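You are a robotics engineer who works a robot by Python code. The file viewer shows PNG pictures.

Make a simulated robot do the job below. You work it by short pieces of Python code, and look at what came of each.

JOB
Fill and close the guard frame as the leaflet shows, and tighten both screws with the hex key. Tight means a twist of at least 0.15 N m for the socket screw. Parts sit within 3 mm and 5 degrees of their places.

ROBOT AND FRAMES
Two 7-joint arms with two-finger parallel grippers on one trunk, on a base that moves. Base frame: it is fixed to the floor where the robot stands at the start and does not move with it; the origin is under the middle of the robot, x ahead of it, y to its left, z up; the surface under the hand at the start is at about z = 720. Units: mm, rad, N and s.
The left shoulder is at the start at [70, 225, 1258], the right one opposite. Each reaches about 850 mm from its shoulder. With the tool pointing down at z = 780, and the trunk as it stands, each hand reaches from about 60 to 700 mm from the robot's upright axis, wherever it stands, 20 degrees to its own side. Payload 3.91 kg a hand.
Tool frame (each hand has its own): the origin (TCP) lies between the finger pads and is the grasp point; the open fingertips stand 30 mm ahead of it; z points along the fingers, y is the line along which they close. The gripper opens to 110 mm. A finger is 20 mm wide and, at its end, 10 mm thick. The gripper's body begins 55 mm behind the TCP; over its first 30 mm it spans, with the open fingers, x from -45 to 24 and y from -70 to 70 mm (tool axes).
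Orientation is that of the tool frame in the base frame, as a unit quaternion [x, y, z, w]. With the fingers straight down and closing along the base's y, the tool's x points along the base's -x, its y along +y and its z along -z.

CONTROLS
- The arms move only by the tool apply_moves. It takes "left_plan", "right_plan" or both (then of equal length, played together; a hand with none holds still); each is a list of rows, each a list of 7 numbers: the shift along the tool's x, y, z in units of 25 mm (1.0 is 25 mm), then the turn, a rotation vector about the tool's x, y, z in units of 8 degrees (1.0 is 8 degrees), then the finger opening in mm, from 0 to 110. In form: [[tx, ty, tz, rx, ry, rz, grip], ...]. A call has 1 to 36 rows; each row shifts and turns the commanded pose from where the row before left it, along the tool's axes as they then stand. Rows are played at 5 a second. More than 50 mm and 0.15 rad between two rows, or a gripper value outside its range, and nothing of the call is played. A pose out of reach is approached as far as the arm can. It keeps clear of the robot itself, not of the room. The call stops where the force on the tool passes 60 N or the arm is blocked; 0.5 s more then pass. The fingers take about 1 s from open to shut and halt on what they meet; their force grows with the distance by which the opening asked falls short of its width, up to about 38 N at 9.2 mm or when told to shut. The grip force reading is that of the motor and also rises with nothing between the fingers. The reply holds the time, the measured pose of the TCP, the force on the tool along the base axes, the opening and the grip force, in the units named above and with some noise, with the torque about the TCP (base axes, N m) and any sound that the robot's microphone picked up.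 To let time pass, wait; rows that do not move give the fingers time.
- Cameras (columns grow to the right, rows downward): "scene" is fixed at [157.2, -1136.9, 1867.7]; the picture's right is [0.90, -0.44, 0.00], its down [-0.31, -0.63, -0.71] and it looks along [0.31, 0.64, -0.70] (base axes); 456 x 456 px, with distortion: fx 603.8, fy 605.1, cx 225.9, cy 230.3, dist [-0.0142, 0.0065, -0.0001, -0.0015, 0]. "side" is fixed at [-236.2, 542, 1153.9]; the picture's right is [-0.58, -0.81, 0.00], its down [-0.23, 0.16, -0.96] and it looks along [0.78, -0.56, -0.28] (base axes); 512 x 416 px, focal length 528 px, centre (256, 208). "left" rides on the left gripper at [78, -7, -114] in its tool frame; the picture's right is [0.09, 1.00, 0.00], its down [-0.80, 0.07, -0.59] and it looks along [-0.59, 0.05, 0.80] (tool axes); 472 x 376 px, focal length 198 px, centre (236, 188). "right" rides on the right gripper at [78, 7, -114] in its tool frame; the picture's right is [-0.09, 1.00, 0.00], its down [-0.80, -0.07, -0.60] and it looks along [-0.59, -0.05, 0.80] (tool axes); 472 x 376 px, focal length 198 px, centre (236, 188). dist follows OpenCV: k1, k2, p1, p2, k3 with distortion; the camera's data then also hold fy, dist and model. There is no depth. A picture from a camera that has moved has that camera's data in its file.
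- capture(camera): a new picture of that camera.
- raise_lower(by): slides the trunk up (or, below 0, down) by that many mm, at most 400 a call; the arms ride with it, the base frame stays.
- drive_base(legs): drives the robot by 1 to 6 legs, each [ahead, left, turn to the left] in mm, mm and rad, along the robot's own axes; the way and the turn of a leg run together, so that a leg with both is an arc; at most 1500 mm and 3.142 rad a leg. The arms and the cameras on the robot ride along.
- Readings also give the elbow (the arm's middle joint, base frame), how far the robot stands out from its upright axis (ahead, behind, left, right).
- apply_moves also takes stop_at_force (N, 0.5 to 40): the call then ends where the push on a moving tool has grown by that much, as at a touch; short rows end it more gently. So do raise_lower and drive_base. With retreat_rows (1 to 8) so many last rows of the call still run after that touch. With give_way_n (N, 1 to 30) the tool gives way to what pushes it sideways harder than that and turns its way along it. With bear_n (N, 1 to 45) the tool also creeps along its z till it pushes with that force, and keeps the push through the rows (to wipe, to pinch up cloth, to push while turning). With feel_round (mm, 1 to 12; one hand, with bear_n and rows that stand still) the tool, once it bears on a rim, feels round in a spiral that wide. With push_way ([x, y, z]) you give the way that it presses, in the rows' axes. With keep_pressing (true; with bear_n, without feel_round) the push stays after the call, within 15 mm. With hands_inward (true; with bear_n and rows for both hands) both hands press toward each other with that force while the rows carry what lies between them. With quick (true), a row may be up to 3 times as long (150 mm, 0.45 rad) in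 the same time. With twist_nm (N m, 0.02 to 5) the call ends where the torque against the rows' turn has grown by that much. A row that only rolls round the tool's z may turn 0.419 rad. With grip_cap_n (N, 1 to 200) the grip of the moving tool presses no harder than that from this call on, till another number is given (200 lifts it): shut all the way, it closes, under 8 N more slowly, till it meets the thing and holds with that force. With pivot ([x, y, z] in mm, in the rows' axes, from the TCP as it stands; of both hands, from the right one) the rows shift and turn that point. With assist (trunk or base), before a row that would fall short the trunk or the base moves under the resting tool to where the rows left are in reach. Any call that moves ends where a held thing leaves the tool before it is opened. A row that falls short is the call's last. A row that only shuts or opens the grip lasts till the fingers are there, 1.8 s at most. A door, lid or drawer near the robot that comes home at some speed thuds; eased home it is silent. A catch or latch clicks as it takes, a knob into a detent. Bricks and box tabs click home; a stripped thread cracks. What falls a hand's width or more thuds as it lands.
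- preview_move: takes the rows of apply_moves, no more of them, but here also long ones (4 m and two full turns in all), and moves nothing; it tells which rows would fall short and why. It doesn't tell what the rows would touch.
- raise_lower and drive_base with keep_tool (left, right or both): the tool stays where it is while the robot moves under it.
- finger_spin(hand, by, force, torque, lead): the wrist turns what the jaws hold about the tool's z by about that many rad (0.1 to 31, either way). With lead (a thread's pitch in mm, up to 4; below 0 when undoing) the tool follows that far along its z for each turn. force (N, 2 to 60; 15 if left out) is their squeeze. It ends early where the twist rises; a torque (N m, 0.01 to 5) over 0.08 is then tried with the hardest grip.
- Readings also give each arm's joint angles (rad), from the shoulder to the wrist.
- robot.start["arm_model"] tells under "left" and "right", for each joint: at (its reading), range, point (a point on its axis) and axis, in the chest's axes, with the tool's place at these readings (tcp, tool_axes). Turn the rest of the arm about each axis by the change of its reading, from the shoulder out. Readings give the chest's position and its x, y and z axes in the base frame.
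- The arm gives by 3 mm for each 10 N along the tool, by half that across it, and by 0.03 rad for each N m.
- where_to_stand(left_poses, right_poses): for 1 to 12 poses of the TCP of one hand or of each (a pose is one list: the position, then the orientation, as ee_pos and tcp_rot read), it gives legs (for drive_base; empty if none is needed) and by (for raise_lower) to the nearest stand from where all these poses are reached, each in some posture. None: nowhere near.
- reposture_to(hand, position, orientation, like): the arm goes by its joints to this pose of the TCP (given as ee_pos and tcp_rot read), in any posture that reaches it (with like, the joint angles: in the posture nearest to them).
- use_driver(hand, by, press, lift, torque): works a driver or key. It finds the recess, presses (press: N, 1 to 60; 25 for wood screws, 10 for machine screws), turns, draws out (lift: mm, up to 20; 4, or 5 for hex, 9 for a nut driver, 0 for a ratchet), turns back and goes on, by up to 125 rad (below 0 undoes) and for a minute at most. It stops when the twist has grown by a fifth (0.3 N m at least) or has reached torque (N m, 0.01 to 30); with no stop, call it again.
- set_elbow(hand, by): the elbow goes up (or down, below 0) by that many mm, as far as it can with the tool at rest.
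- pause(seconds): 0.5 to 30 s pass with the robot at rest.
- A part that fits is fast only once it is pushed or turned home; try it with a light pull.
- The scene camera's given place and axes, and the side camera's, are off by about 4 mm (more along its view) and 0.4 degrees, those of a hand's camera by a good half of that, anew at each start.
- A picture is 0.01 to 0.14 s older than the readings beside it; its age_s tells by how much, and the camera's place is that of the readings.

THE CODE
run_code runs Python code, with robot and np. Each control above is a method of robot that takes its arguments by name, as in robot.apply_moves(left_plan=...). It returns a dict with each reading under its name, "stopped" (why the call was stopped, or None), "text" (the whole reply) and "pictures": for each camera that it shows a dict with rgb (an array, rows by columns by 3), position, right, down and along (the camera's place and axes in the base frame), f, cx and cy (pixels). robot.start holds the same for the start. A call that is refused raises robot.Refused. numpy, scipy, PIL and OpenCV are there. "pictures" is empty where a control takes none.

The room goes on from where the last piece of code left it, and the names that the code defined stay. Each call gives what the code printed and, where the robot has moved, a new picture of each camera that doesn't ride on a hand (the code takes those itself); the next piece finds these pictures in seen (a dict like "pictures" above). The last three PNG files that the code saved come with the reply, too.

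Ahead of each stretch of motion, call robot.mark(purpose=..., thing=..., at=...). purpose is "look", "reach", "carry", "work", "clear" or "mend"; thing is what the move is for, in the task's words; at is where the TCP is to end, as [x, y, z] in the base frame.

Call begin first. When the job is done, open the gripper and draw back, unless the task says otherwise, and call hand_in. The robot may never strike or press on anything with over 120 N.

Request:
begin()

```text
The code runs in /workdir/runs/start0.
time_s: 0.0
left_ee_pos: [504.7, 83.5, 1128.2]
left_tcp_rot: [0.0, 1.0, 0.001, 0.001]
left_wrist_force: [0.1, -0.5, -0.5]
left_torque: [-0.04, 0.01, 0.0]
left_opening: 110.2
left_grip_force: 0.1
left_joint angles: [2.121, 0.361, -1.899, 1.557, -1.461, 0.51, 2.71]
left_elbow: [318.7, 315.4, 1401.2]
right_ee_pos: [417.4, -295.2, 1132.8]
right_tcp_rot: [0.0, 1.0, 0.001, -0.002]
right_wrist_force: [-0.2, 0.3, -0.7]
right_torque: [-0.03, -0.02, 0.0]
right_opening: 110.0
right_grip_force: 0.0
right_joint angles: [-0.316, 2.358, 0.452, 2.063, -1.176, 0.641, 2.505]
right_elbow: [156.0, -430.6, 1459.7]
trunk travel left (down, up): [-753.0, 187.0]
robot x, y, heading: [3.9, 0.7, 0.004]
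stands out: [555.0, 265.0, 385.0, 513.0]
chest position: [5.2, -1.8, 1257.1]
chest axes: [[1.0, 0.0, -0.0039], [0.0, 1.0, 0.0009], [0.0039, -0.0009, 1.0]]
at 0 s; pictures: scene, side
```

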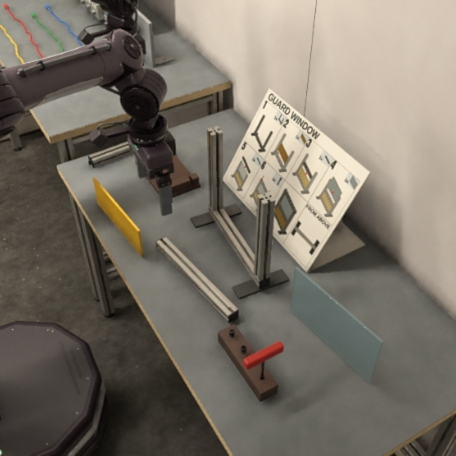

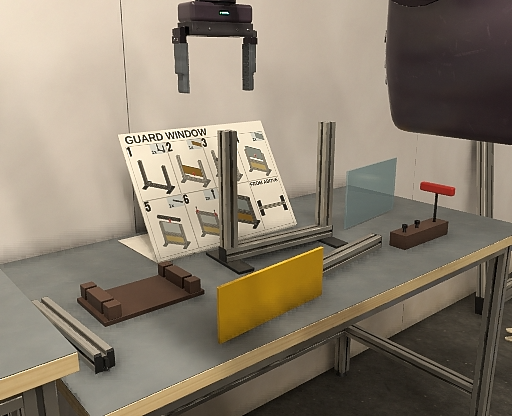

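```python
import numpy as np, cv2, json
from PIL import Image
print(robot.start.keys())
print(robot.start['arm_model'])
P={}
def cap(c,name=None,scale=2):
    r=robot.capture(camera=c)
    p=r['pictures'][c]
    if name:
        im=Image.fromarray(p['rgb']); im=im.resize((im.width*scale,im.height*scale),Image.LANCZOS); im.save(name+'.png')
        P[name]=p
    return p
for c in ['scene','side','left','right']:
    p=cap(c,c+'0',3 if c in('scene','side') else 2)
    print({k:v for k,v in p.items() if k!='rgb'})
```

```text
dict_keys(['stopped', 'text', 'time_s', 'left_ee_pos', 'left_tcp_rot', 'left_wrist_force', 'left_torque', 'left_opening', 'left_grip_force', 'left_joint angles', 'left_elbow', 'right_ee_pos', 'right_tcp_rot', 'right_wrist_force', 'right_torque', 'right_opening', 'right_grip_force', 'right_joint angles', 'right_elbow', 'trunk travel left (down, up)', 'robot x, y, heading', 'stands out', 'chest position', 'chest axes', 'pictures', 'arm_model'])
{'left': {'at': [2.12075, 0.36041, -1.89944, 1.55718, -1.46136, 0.50981, 2.71067], 'range': [[-1.15192, 2.96706], [-0.40143, 2.56563], [-2.56563, 2.56563], [0.03491, 2.51327], [-1.46608, 1.46608], [-2.00713, 2.00713], [-3.00197, 3.00197]], 'point': [[65.0, 156.2, 0.3], [65.0, 226.2, 0.2], [136.7, 258.0, 44.5], [312.8, 314.4, 145.9], [461.0, 70.6, 129.7], [494.7, 85.9, 64.5], [495.1, 85.8, 9.5]], 'axis': [[0.0, -1.0, 0.0009], [-0.5261, 0.0008, 0.8504], [-0.7958, -0.3531, -0.4919], [0.4011, 0.3011, -0.8651], [-0.7896, -0.3651, -0.4932], [-0.4178, 0.9085, -0.0038], [-0.007, 0.0009, 1.0]], 'slides': [False, False, False, False, False, False, False], 'tcp': [496.0, 85.7, -125.5], 'tool_axes': [[-1.0, 0.0, -0.007], [0.0, 1.0, -0.0009], [0.007, -0.0009, -1.0]]}, 'right': {'at': [-0.3166, 2.35759, 0.45204, 2.06228, -1.17635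, 0.64036, 2.50507], 'range': [[-1.15192, 2.96706], [-0.40143, 2.56563], [-2.56563, 2.56563], [0.03491, 2.51327], [-1.46608, 1.46608], [-2.00713, 2.00713], [-3.00197, 3.00197]], 'point': [[65.0, -153.8, 0.6], [65.0, -223.8, 0.7], [84.6, -287.3, 61.4], [149.4, -429.3, 203.3], [371.8, -266.2, 128.8], [408.3, -292.9, 69.0], [408.7, -293.0, 14.0]], 'axis': [[0.0, -1.0, 0.0009], [-0.9515, 0.0003, 0.3076], [0.2178, -0.7055, 0.6744], [-0.2203, 0.6376, 0.7382], [0.6407, -0.4761, 0.6024], [0.5944, 0.8042, 0.0034], [0.007, -0.0009, -1.0]], 'slides': [False, False, False, False, False, False, False], 'tcp': [409.6, -293.1, -121.0], 'tool_axes': [[-1.0, 0.0, -0.007], [0.0, 1.0, -0.0009], [0.007, -0.0009, -1.0]]}}
{'position': array([  157.2, -1136.9,  1867.7]), 'right': array([ 0.8971, -0.4419,  0.    ]), 'down': array([-0.3103, -0.6299, -0.712 ]), 'along': array([ 0.3146,  0.6387, -0.7022]), 'f': 603.8, 'cx': 225.9, 'cy': 230.3, 'fy': 605.1, 'dist': array([-0.0142,  0.0065, -0.0001, -0.0015,  0.    ]), 'model': 'radial', 'age_s': 0.11}
{'position': array([-236.2,  542. , 1153.9]), 'right': array([-0.5818, -0.8133,  0.    ]), 'down': array([-0.2254,  0.1612, -0.9608]), 'along': array([ 0.7814, -0.559 , -0.2771]), 'f': 527.6, 'cx': 256.0, 'cy': 208.0, 'age_s': 0.107}
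{'position': array([ 426.8,   76.9, 1241.4]), 'right': array([-8.760e-02,  9.961e-01, -3.000e-04]), 'down': array([0.8018, 0.0707, 0.5934]), 'along': array([ 0.5911,  0.0517, -0.805 ]), 'f': 198.2, 'cx': 236.0, 'cy': 188.0, 'age_s': 0.101}
{'position': array([ 340.8, -287.9, 1247. ]), 'right': array([0.0878, 0.9961, 0.001 ]), 'down': array([ 0.8023, -0.0713,  0.5926]), 'along': array([ 0.5903, -0.0512, -0.8055]), 'f': 198.2, 'cx': 236.0, 'cy': 188.0, 'age_s': 0.106}
at 0 s; pictures: side0.png, left0.png, right0.png
```

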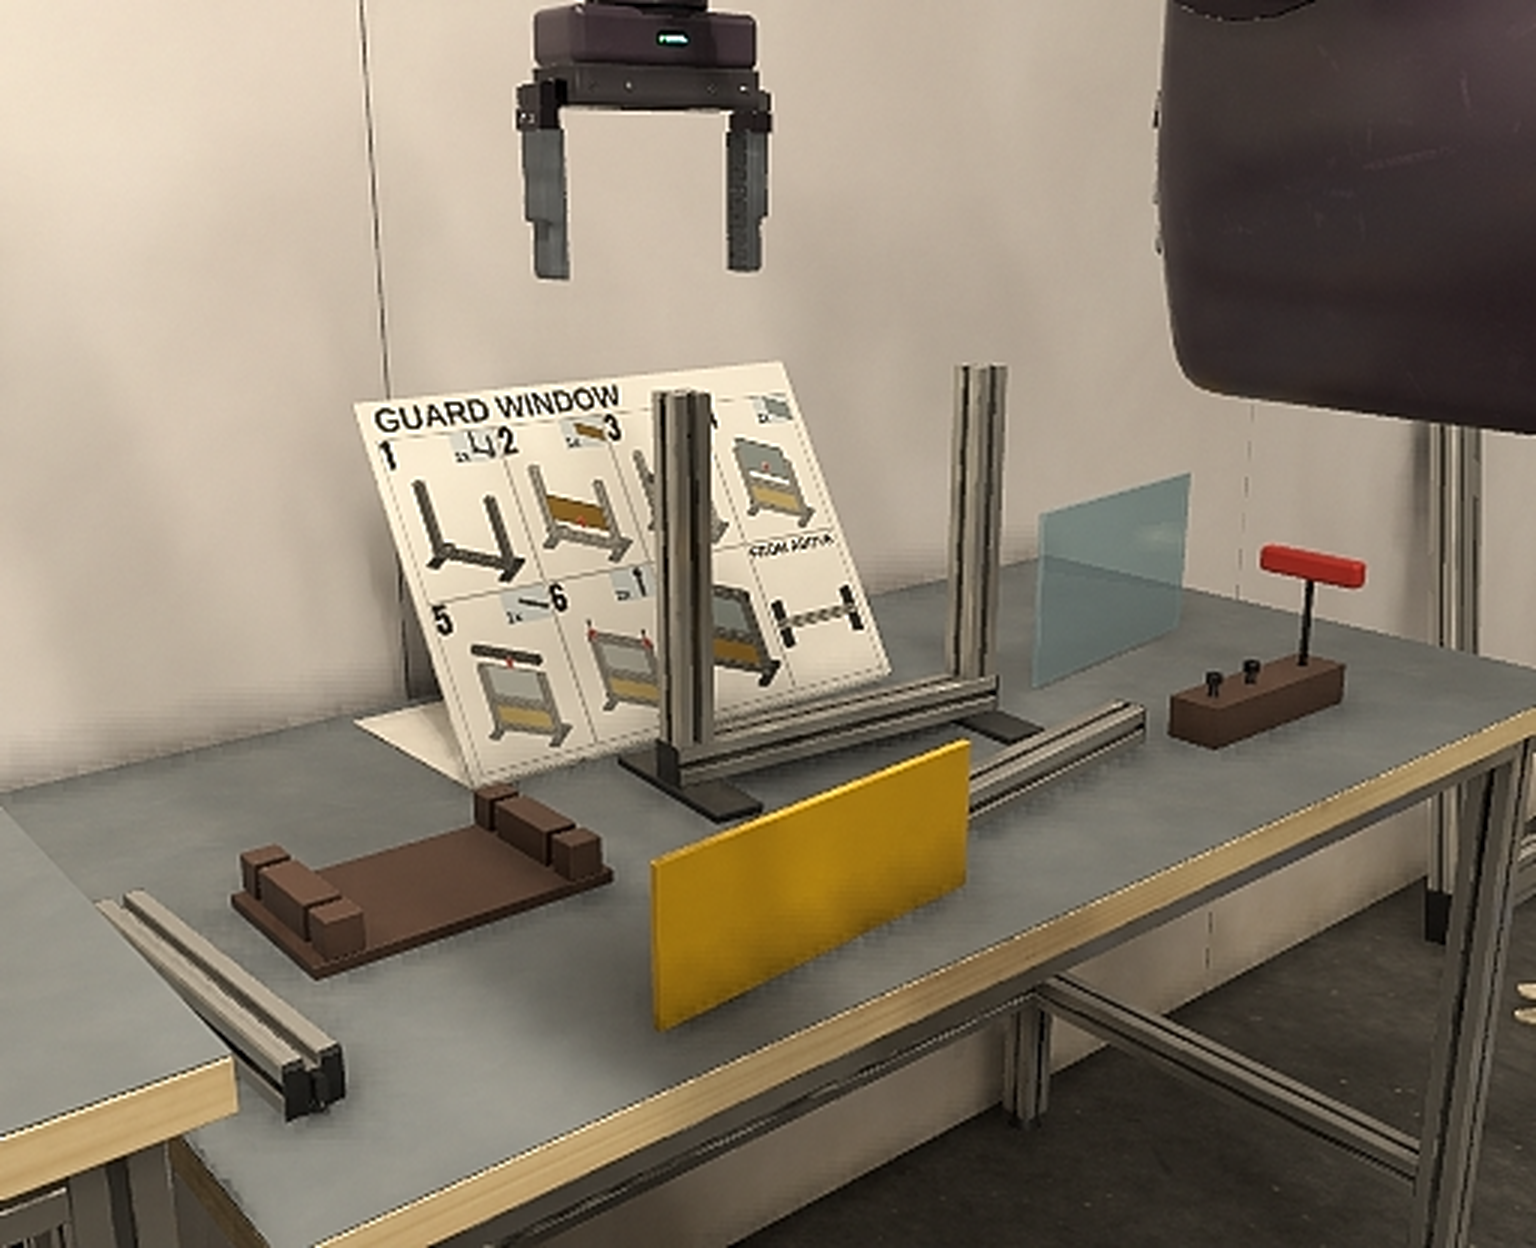

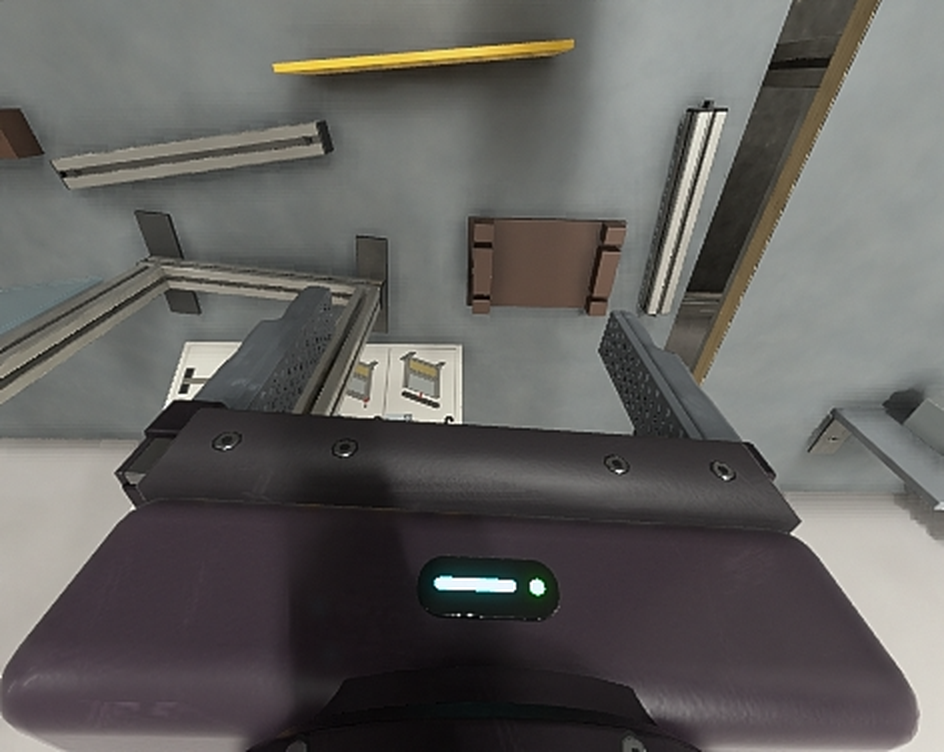

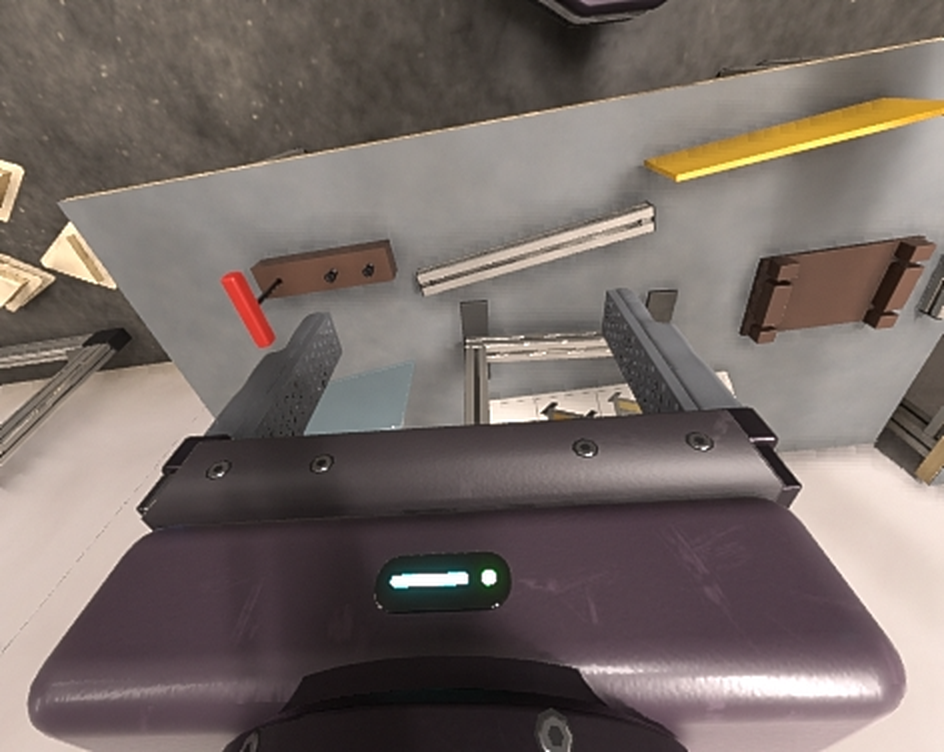

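View /workdir/runs/start0/scene0.png

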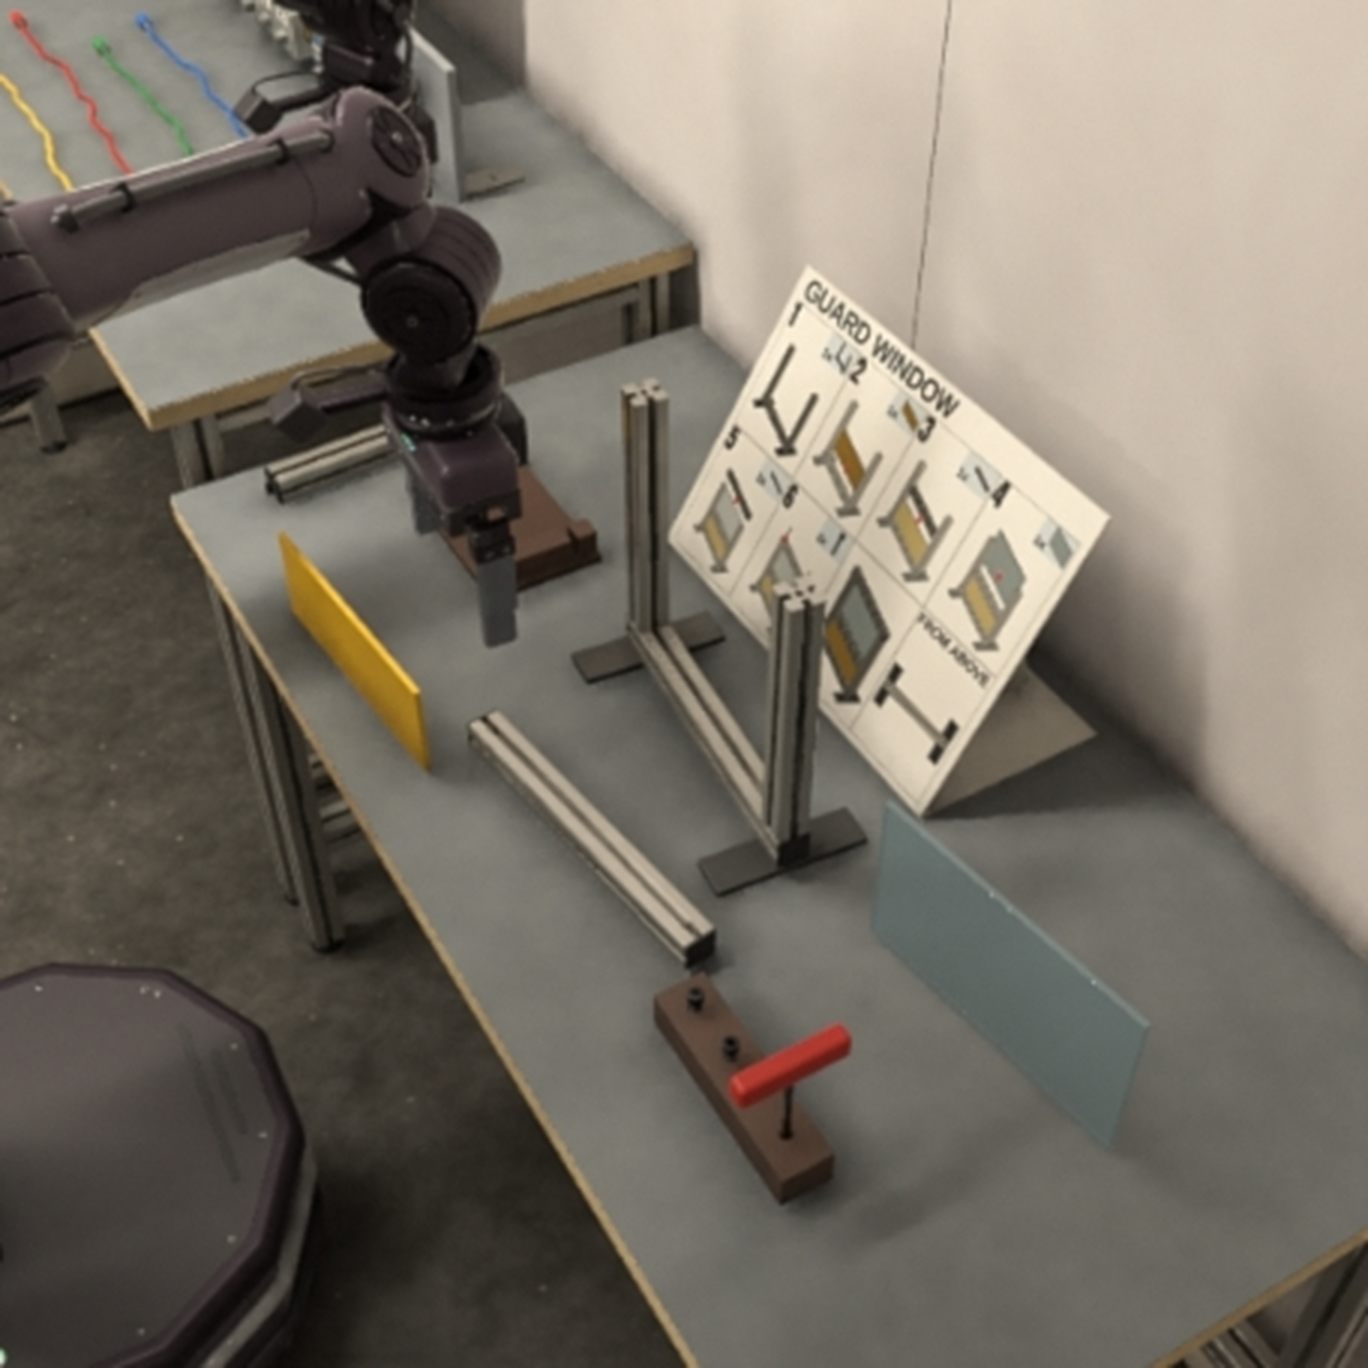

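```python
def avg(c,n=8,name=None):
    acc=None
    for i in range(n):
        p=robot.capture(camera=c)['pictures'][c]
        acc=p['rgb'].astype(float) if acc is None else acc+p['rgb']
    p=dict(p); p['rgb']=(acc/n).round().astype(np.uint8)
    if name: P[name]=p
    return p
def crop(p,x0,y0,x1,y1,s,name,grid=0):
    a=p['rgb'][y0:y1,x0:x1]
    b=cv2.resize(a,None,fx=s,fy=s,interpolation=cv2.INTER_CUBIC)
    if grid:
        b=b.copy()
        for x in range((x0//grid+1)*grid,x1,grid):
            X=int((x-x0+.5)*s); cv2.line(b,(X,0),(X,8),(255,0,0),1); cv2.putText(b,str(x),(X-10,20),0,.35,(255,0,0))
        for y in range((y0//grid+1)*grid,y1,grid):
            Y=int((y-y0+.5)*s); cv2.line(b,(0,Y),(8,Y),(255,0,0),1); cv2.putText(b,str(y),(10,Y+4),0,.35,(255,0,0))
    Image.fromarray(b).save(name+'.png')
for c in ['scene','side','left','right']: avg(c,12,c+'A')
print(robot.capture(camera='side')['text'])
def warp(p,q,W,H,name):
    M=cv2.getPerspectiveTransform(np.float32(q),np.float32([[0,0],[W,0],[W,H],[0,H]]))
    Image.fromarray(cv2.warpPerspective(p['rgb'],M,(W,H),flags=cv2.INTER_LANCZOS4)).save(name+'.png')
warp(P['sideA'],np.array([[355,403],[780,362],[890,672],[474,788]])/3,1400,1000,'lf1')
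warp(P['sceneA'],np.array([[808,264],[1109,517],[924,815],[669,535]])/3,1400,1000,'lf2')
```

```text
taken
at 0 s; pictures: lf1.png, lf2.png
```

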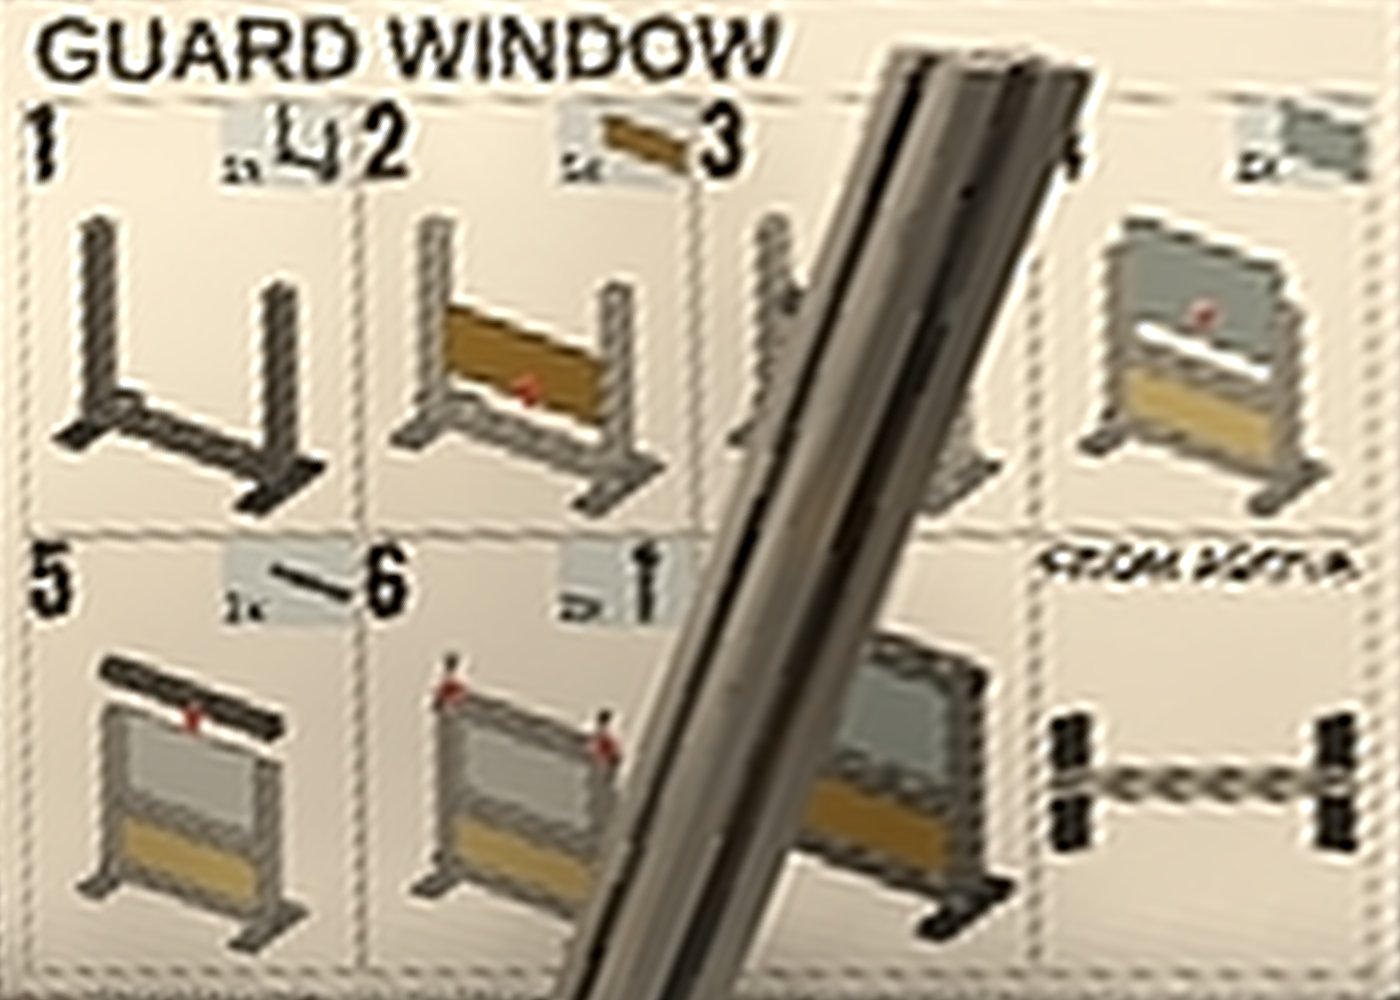

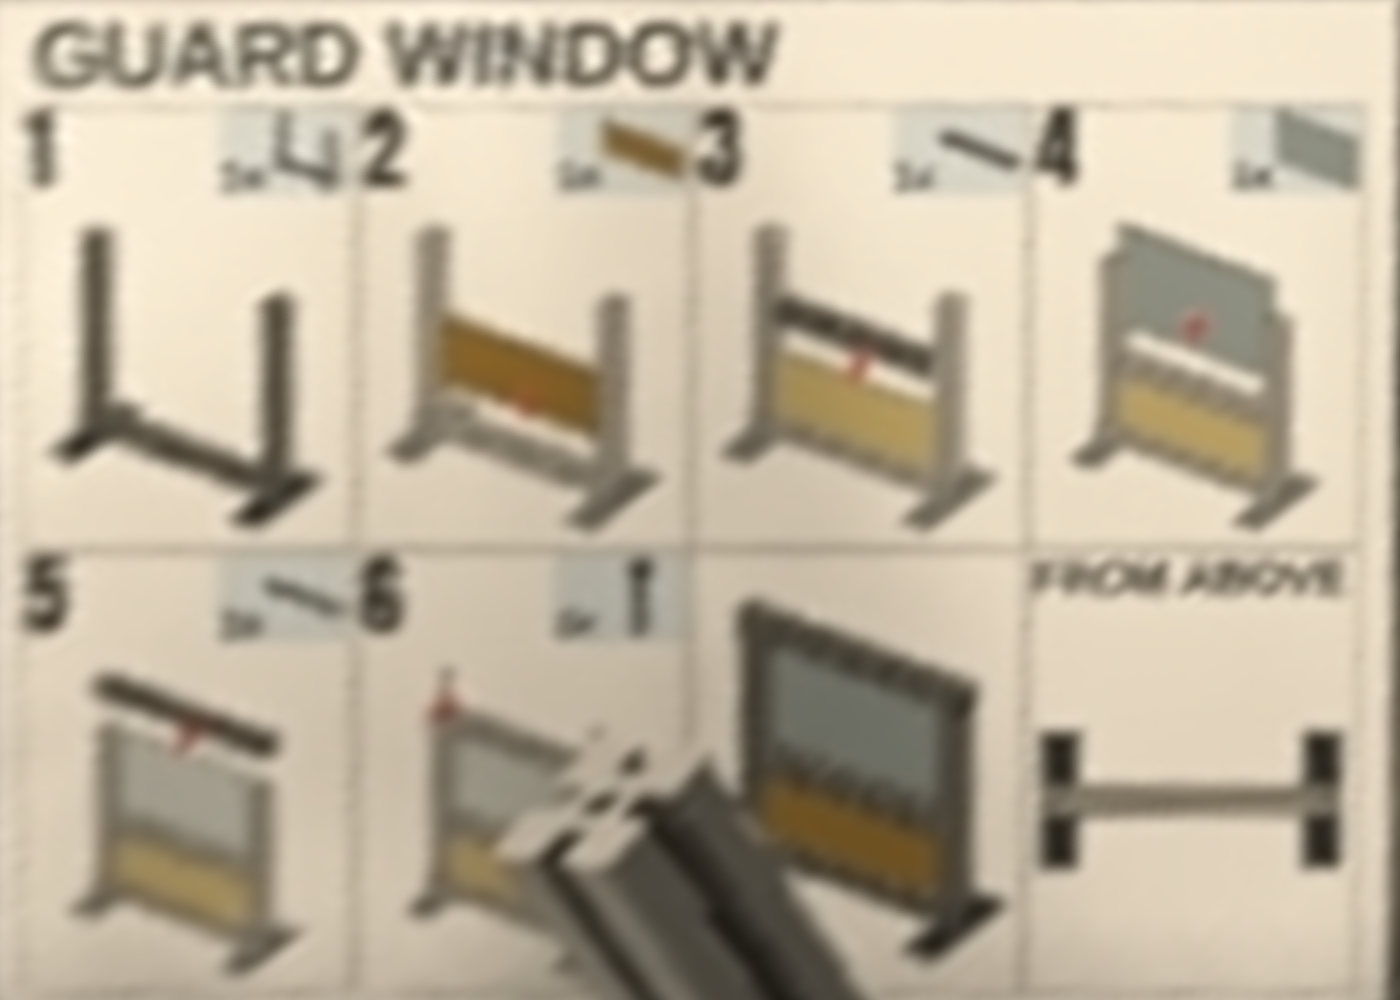

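```python
from scipy.spatial.transform import Rotation as Rot
from scipy.optimize import least_squares
def proj(p,X):
    X=np.atleast_2d(np.array(X,float)); d=X-p['position']
    z=d@p['along']; x=d@p['right']/z; y=d@p['down']/z
    if 'dist' in p:
        k1,k2,p1,p2,k3=p['dist']; r2=x*x+y*y; k=1+k1*r2+k2*r2**2+k3*r2**3
        x,y=x*k+2*p1*x*y+p2*(r2+2*x*x), y*k+p1*(r2+2*y*y)+2*p2*x*y
    return np.stack([p['f']*x+p['cx'],p.get('fy',p['f'])*y+p['cy']],-1).squeeze()
def ray(p,uv):
    x=(uv[0]-p['cx'])/p['f']; y=(uv[1]-p['cy'])/p.get('fy',p['f'])
    if 'dist' in p:
        x,y=cv2.undistortPoints(np.array([[[x,y]]],float),np.eye(3),np.array(p['dist'],float))[0,0]
    d=p['along']+x*p['right']+y*p['down']; return d/np.linalg.norm(d)
def onz(p,uv,z):
    d=ray(p,uv); return p['position']+d*(z-p['position'][2])/d[2]
def tri(*obs):
    A=np.zeros((3,3)); b=np.zeros(3)
    for p,uv in obs:
        d=ray(p,uv); M=np.eye(3)-np.outer(d,d); A+=M; b+=M@p['position']
    X=np.linalg.solve(A,b)
    return X,[np.round(proj(p,X)-uv,1) for p,uv in obs]
def crop(p,x0,y0,x1,y1,s,name,grid=10,pts=None,lines=None,gamma=1,interp=cv2.INTER_CUBIC):
    a=p['rgb'][y0:y1,x0:x1]
    if gamma!=1: a=(255*(a/255.)**gamma).astype(np.uint8)
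    b=cv2.resize(a,None,fx=s,fy=s,interpolation=interp).copy()
    if grid:
        for x in range((x0//grid+1)*grid,x1,grid):
            X=int((x-x0)*s); cv2.line(b,(X,0),(X,8),(255,0,0),1); cv2.putText(b,str(x),(X-10,20),0,.35,(255,0,0))
        for y in range((y0//grid+1)*grid,y1,grid):
            Y=int((y-y0)*s); cv2.line(b,(0,Y),(8,Y),(255,0,0),1); cv2.putText(b,str(y),(10,Y+4),0,.35,(255,0,0))
    def T(X):
        uv=proj(p,X); return (int(round((uv[0]-x0)*s)),int(round((uv[1]-y0)*s)))
    if pts is not None:
        for X in pts: cv2.drawMarker(b,T(X),(0,255,0),cv2.MARKER_CROSS,9,1)
    if lines is not None:
        for A,B in lines: cv2.line(b,T(A),T(B),(0,255,0),1,cv2.LINE_AA)
    if name: Image.fromarray(b).save(name+'.png')
    return b
np.set_printoptions(precision=2,suppress=True,linewidth=150)
crop(P['sideA'],195,110,400,350,6,'a');
crop(P['sceneA'],140,115,300,335,6,'b');
crop(P['leftA'],0,0,240,210,6,'c');
```

```text
at 0 s; pictures: a.png, b.png, c.png
```

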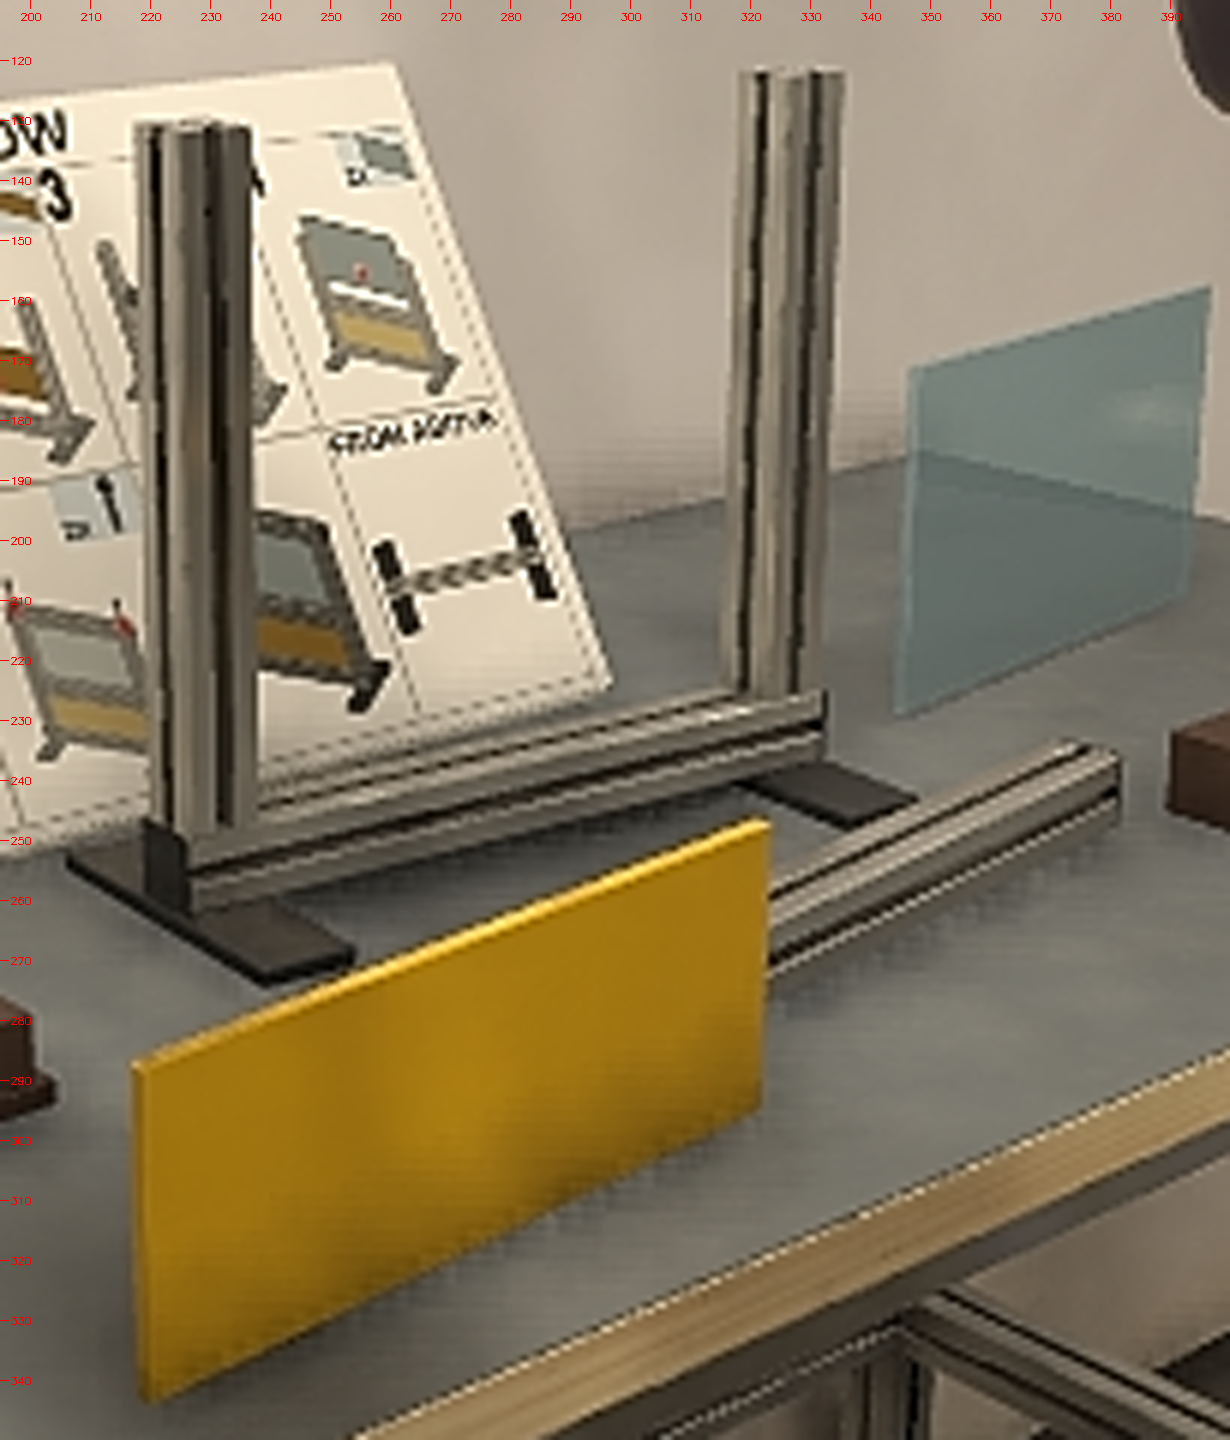

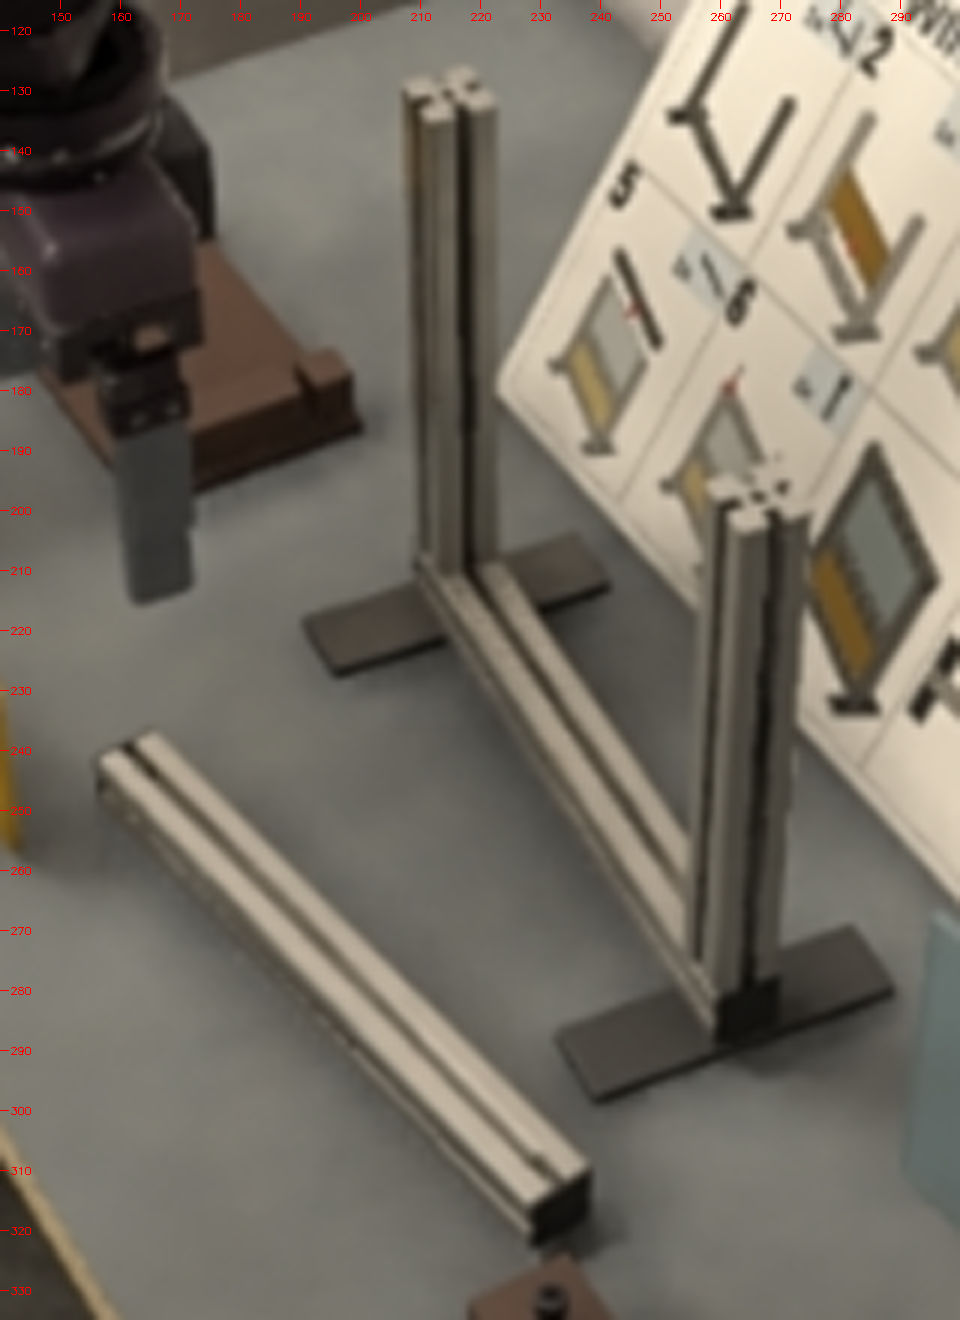

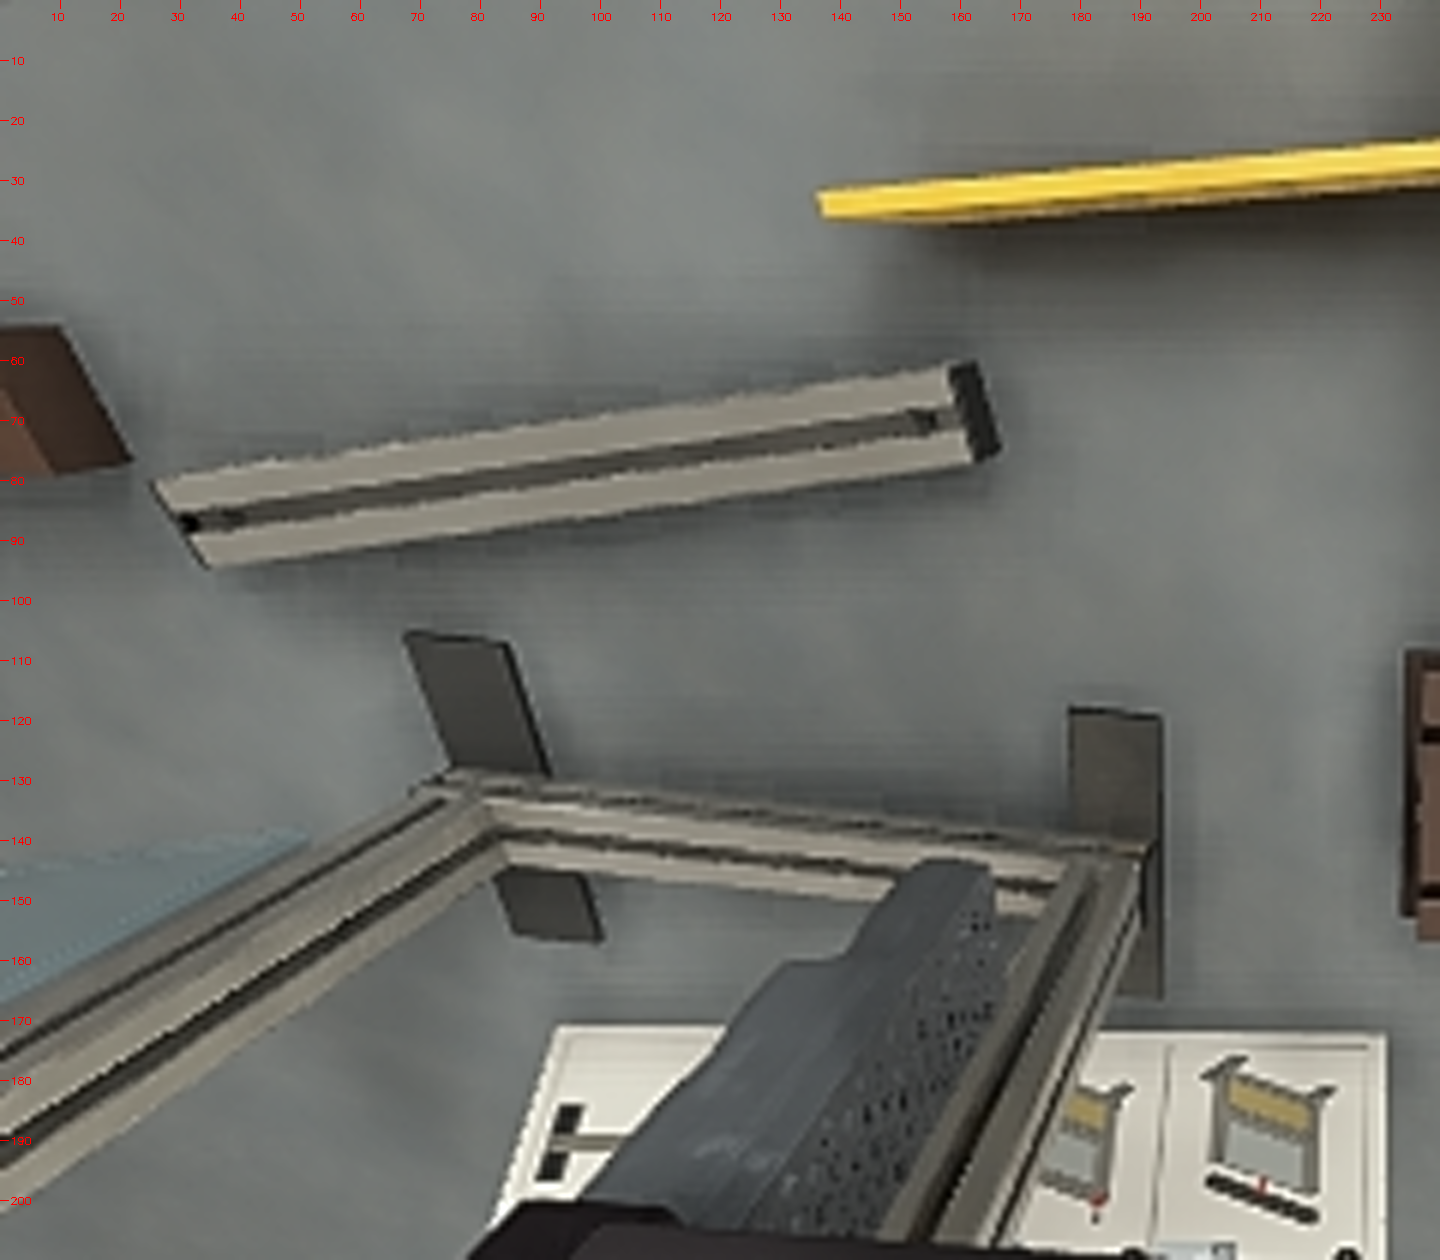

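```python
crop(P['leftA'],220,0,400,180,7,'a');
crop(P['rightA'],100,90,350,225,6,'b');
crop(P['rightA'],300,30,472,180,7,'c');
```

```text
at 0 s; pictures: a.png, b.png, c.png
```

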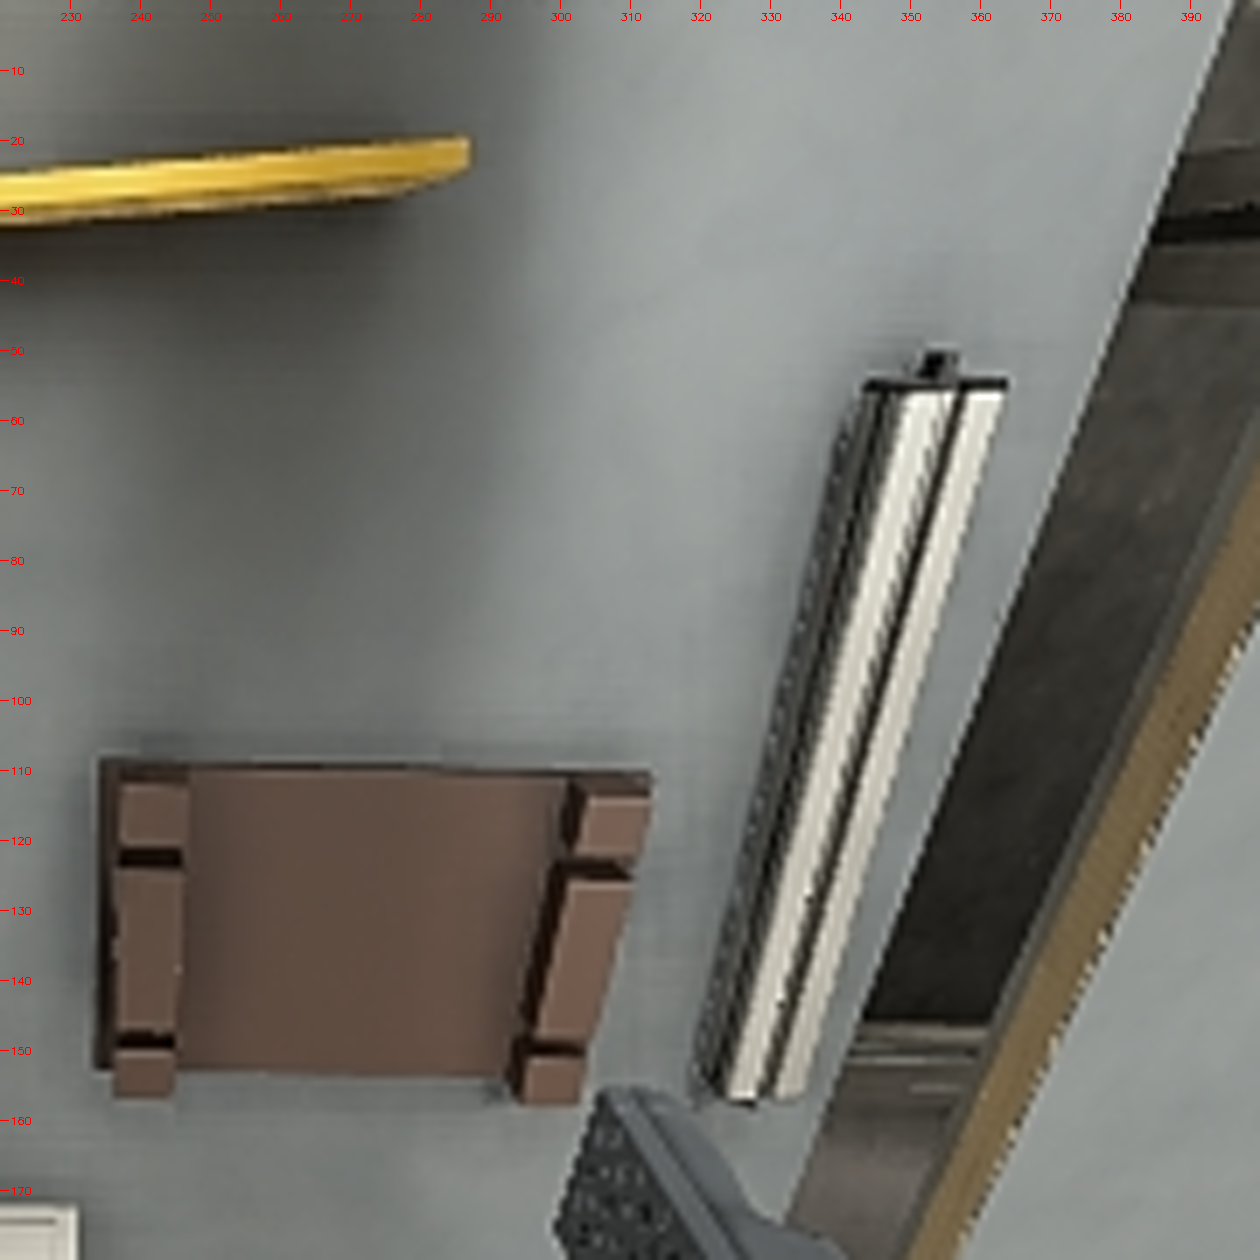

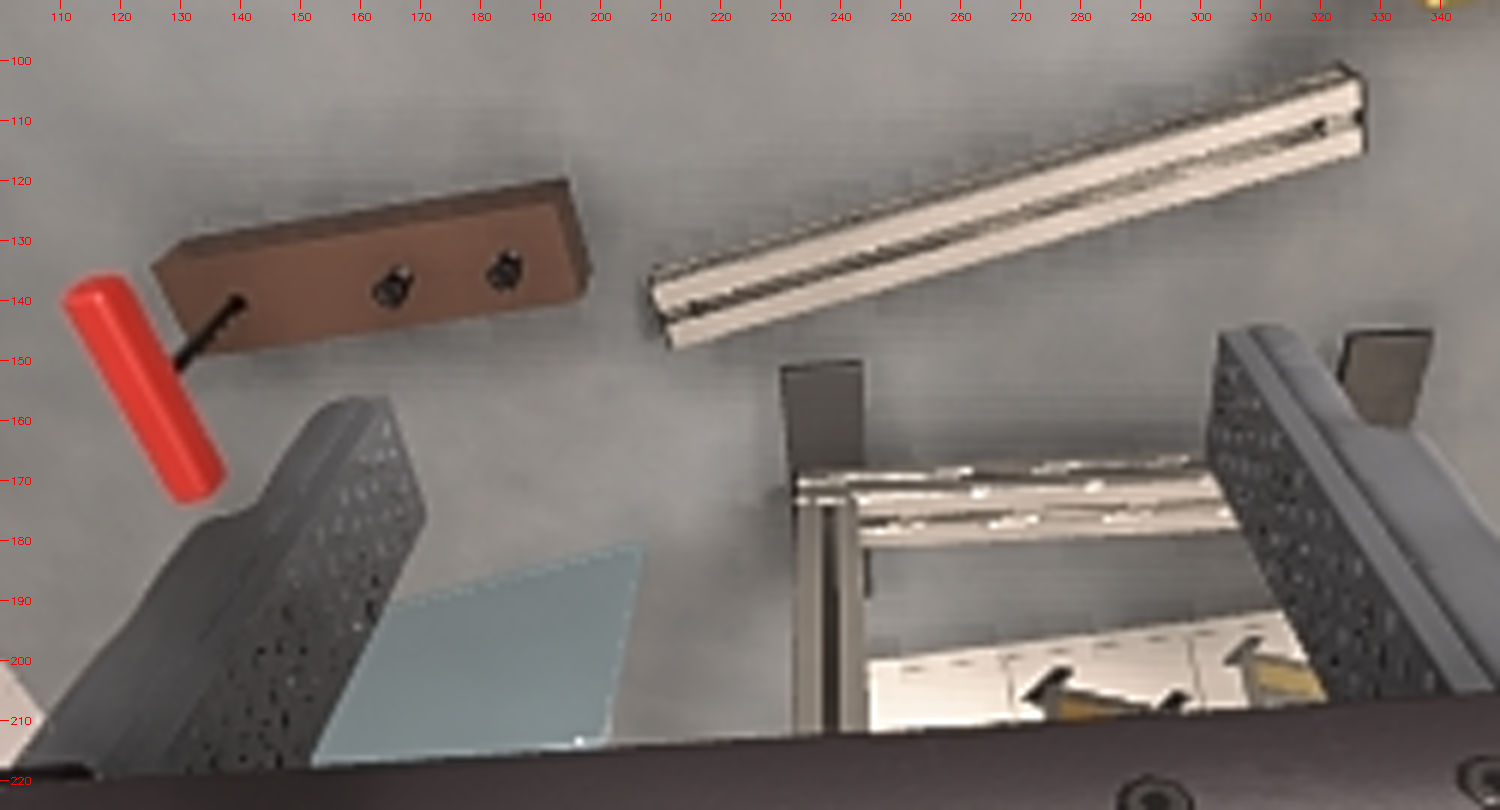

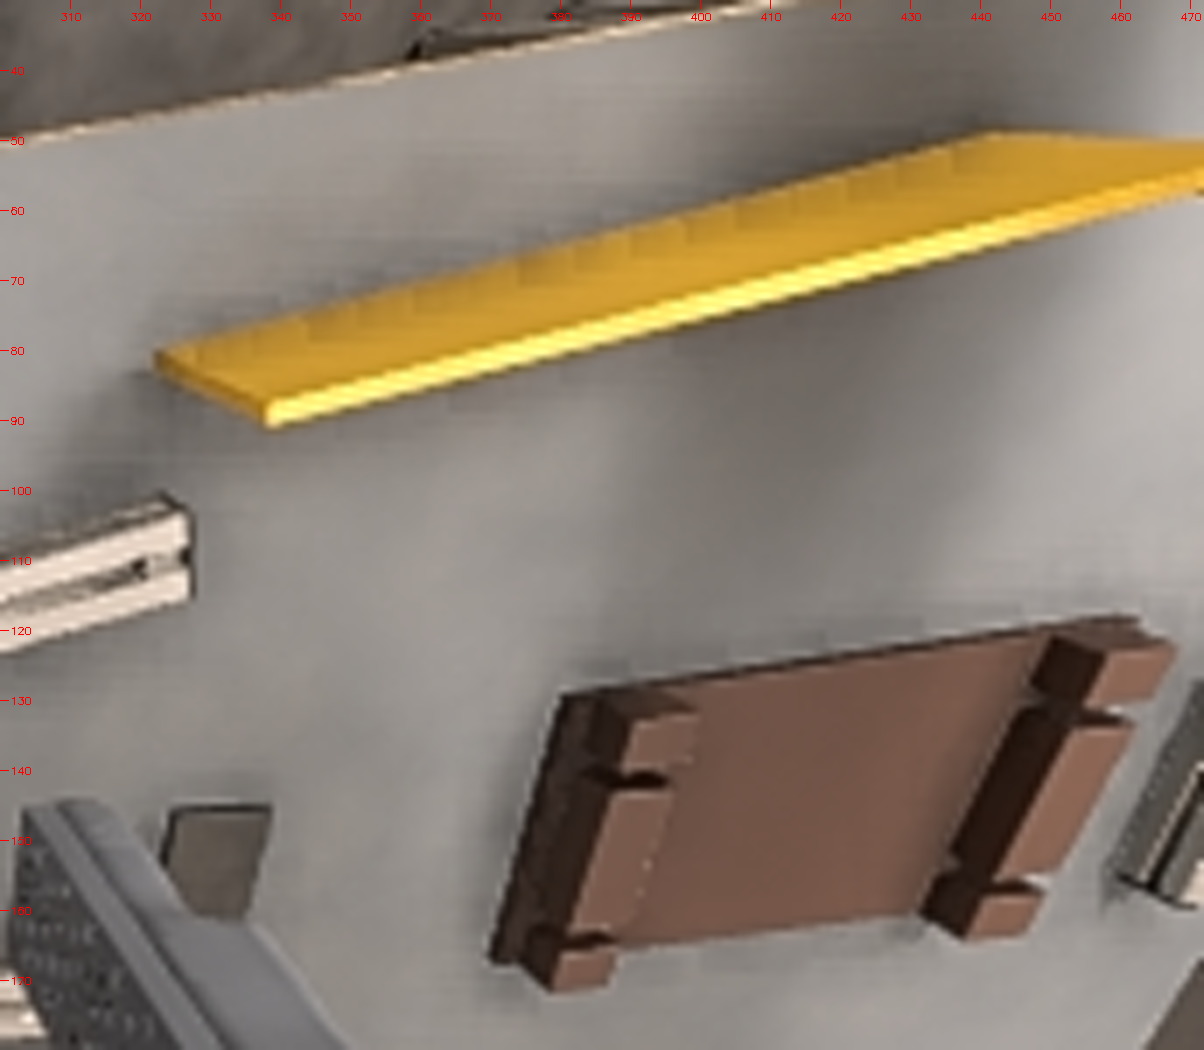

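```python
crop(P['sideA'],20,280,130,385,10,'a');
crop(P['sideA'],335,150,470,260,10,'b');
crop(P['sceneA'],205,255,395,410,7,'c');
```

```text
at 0 s; pictures: a.png, b.png, c.png
```

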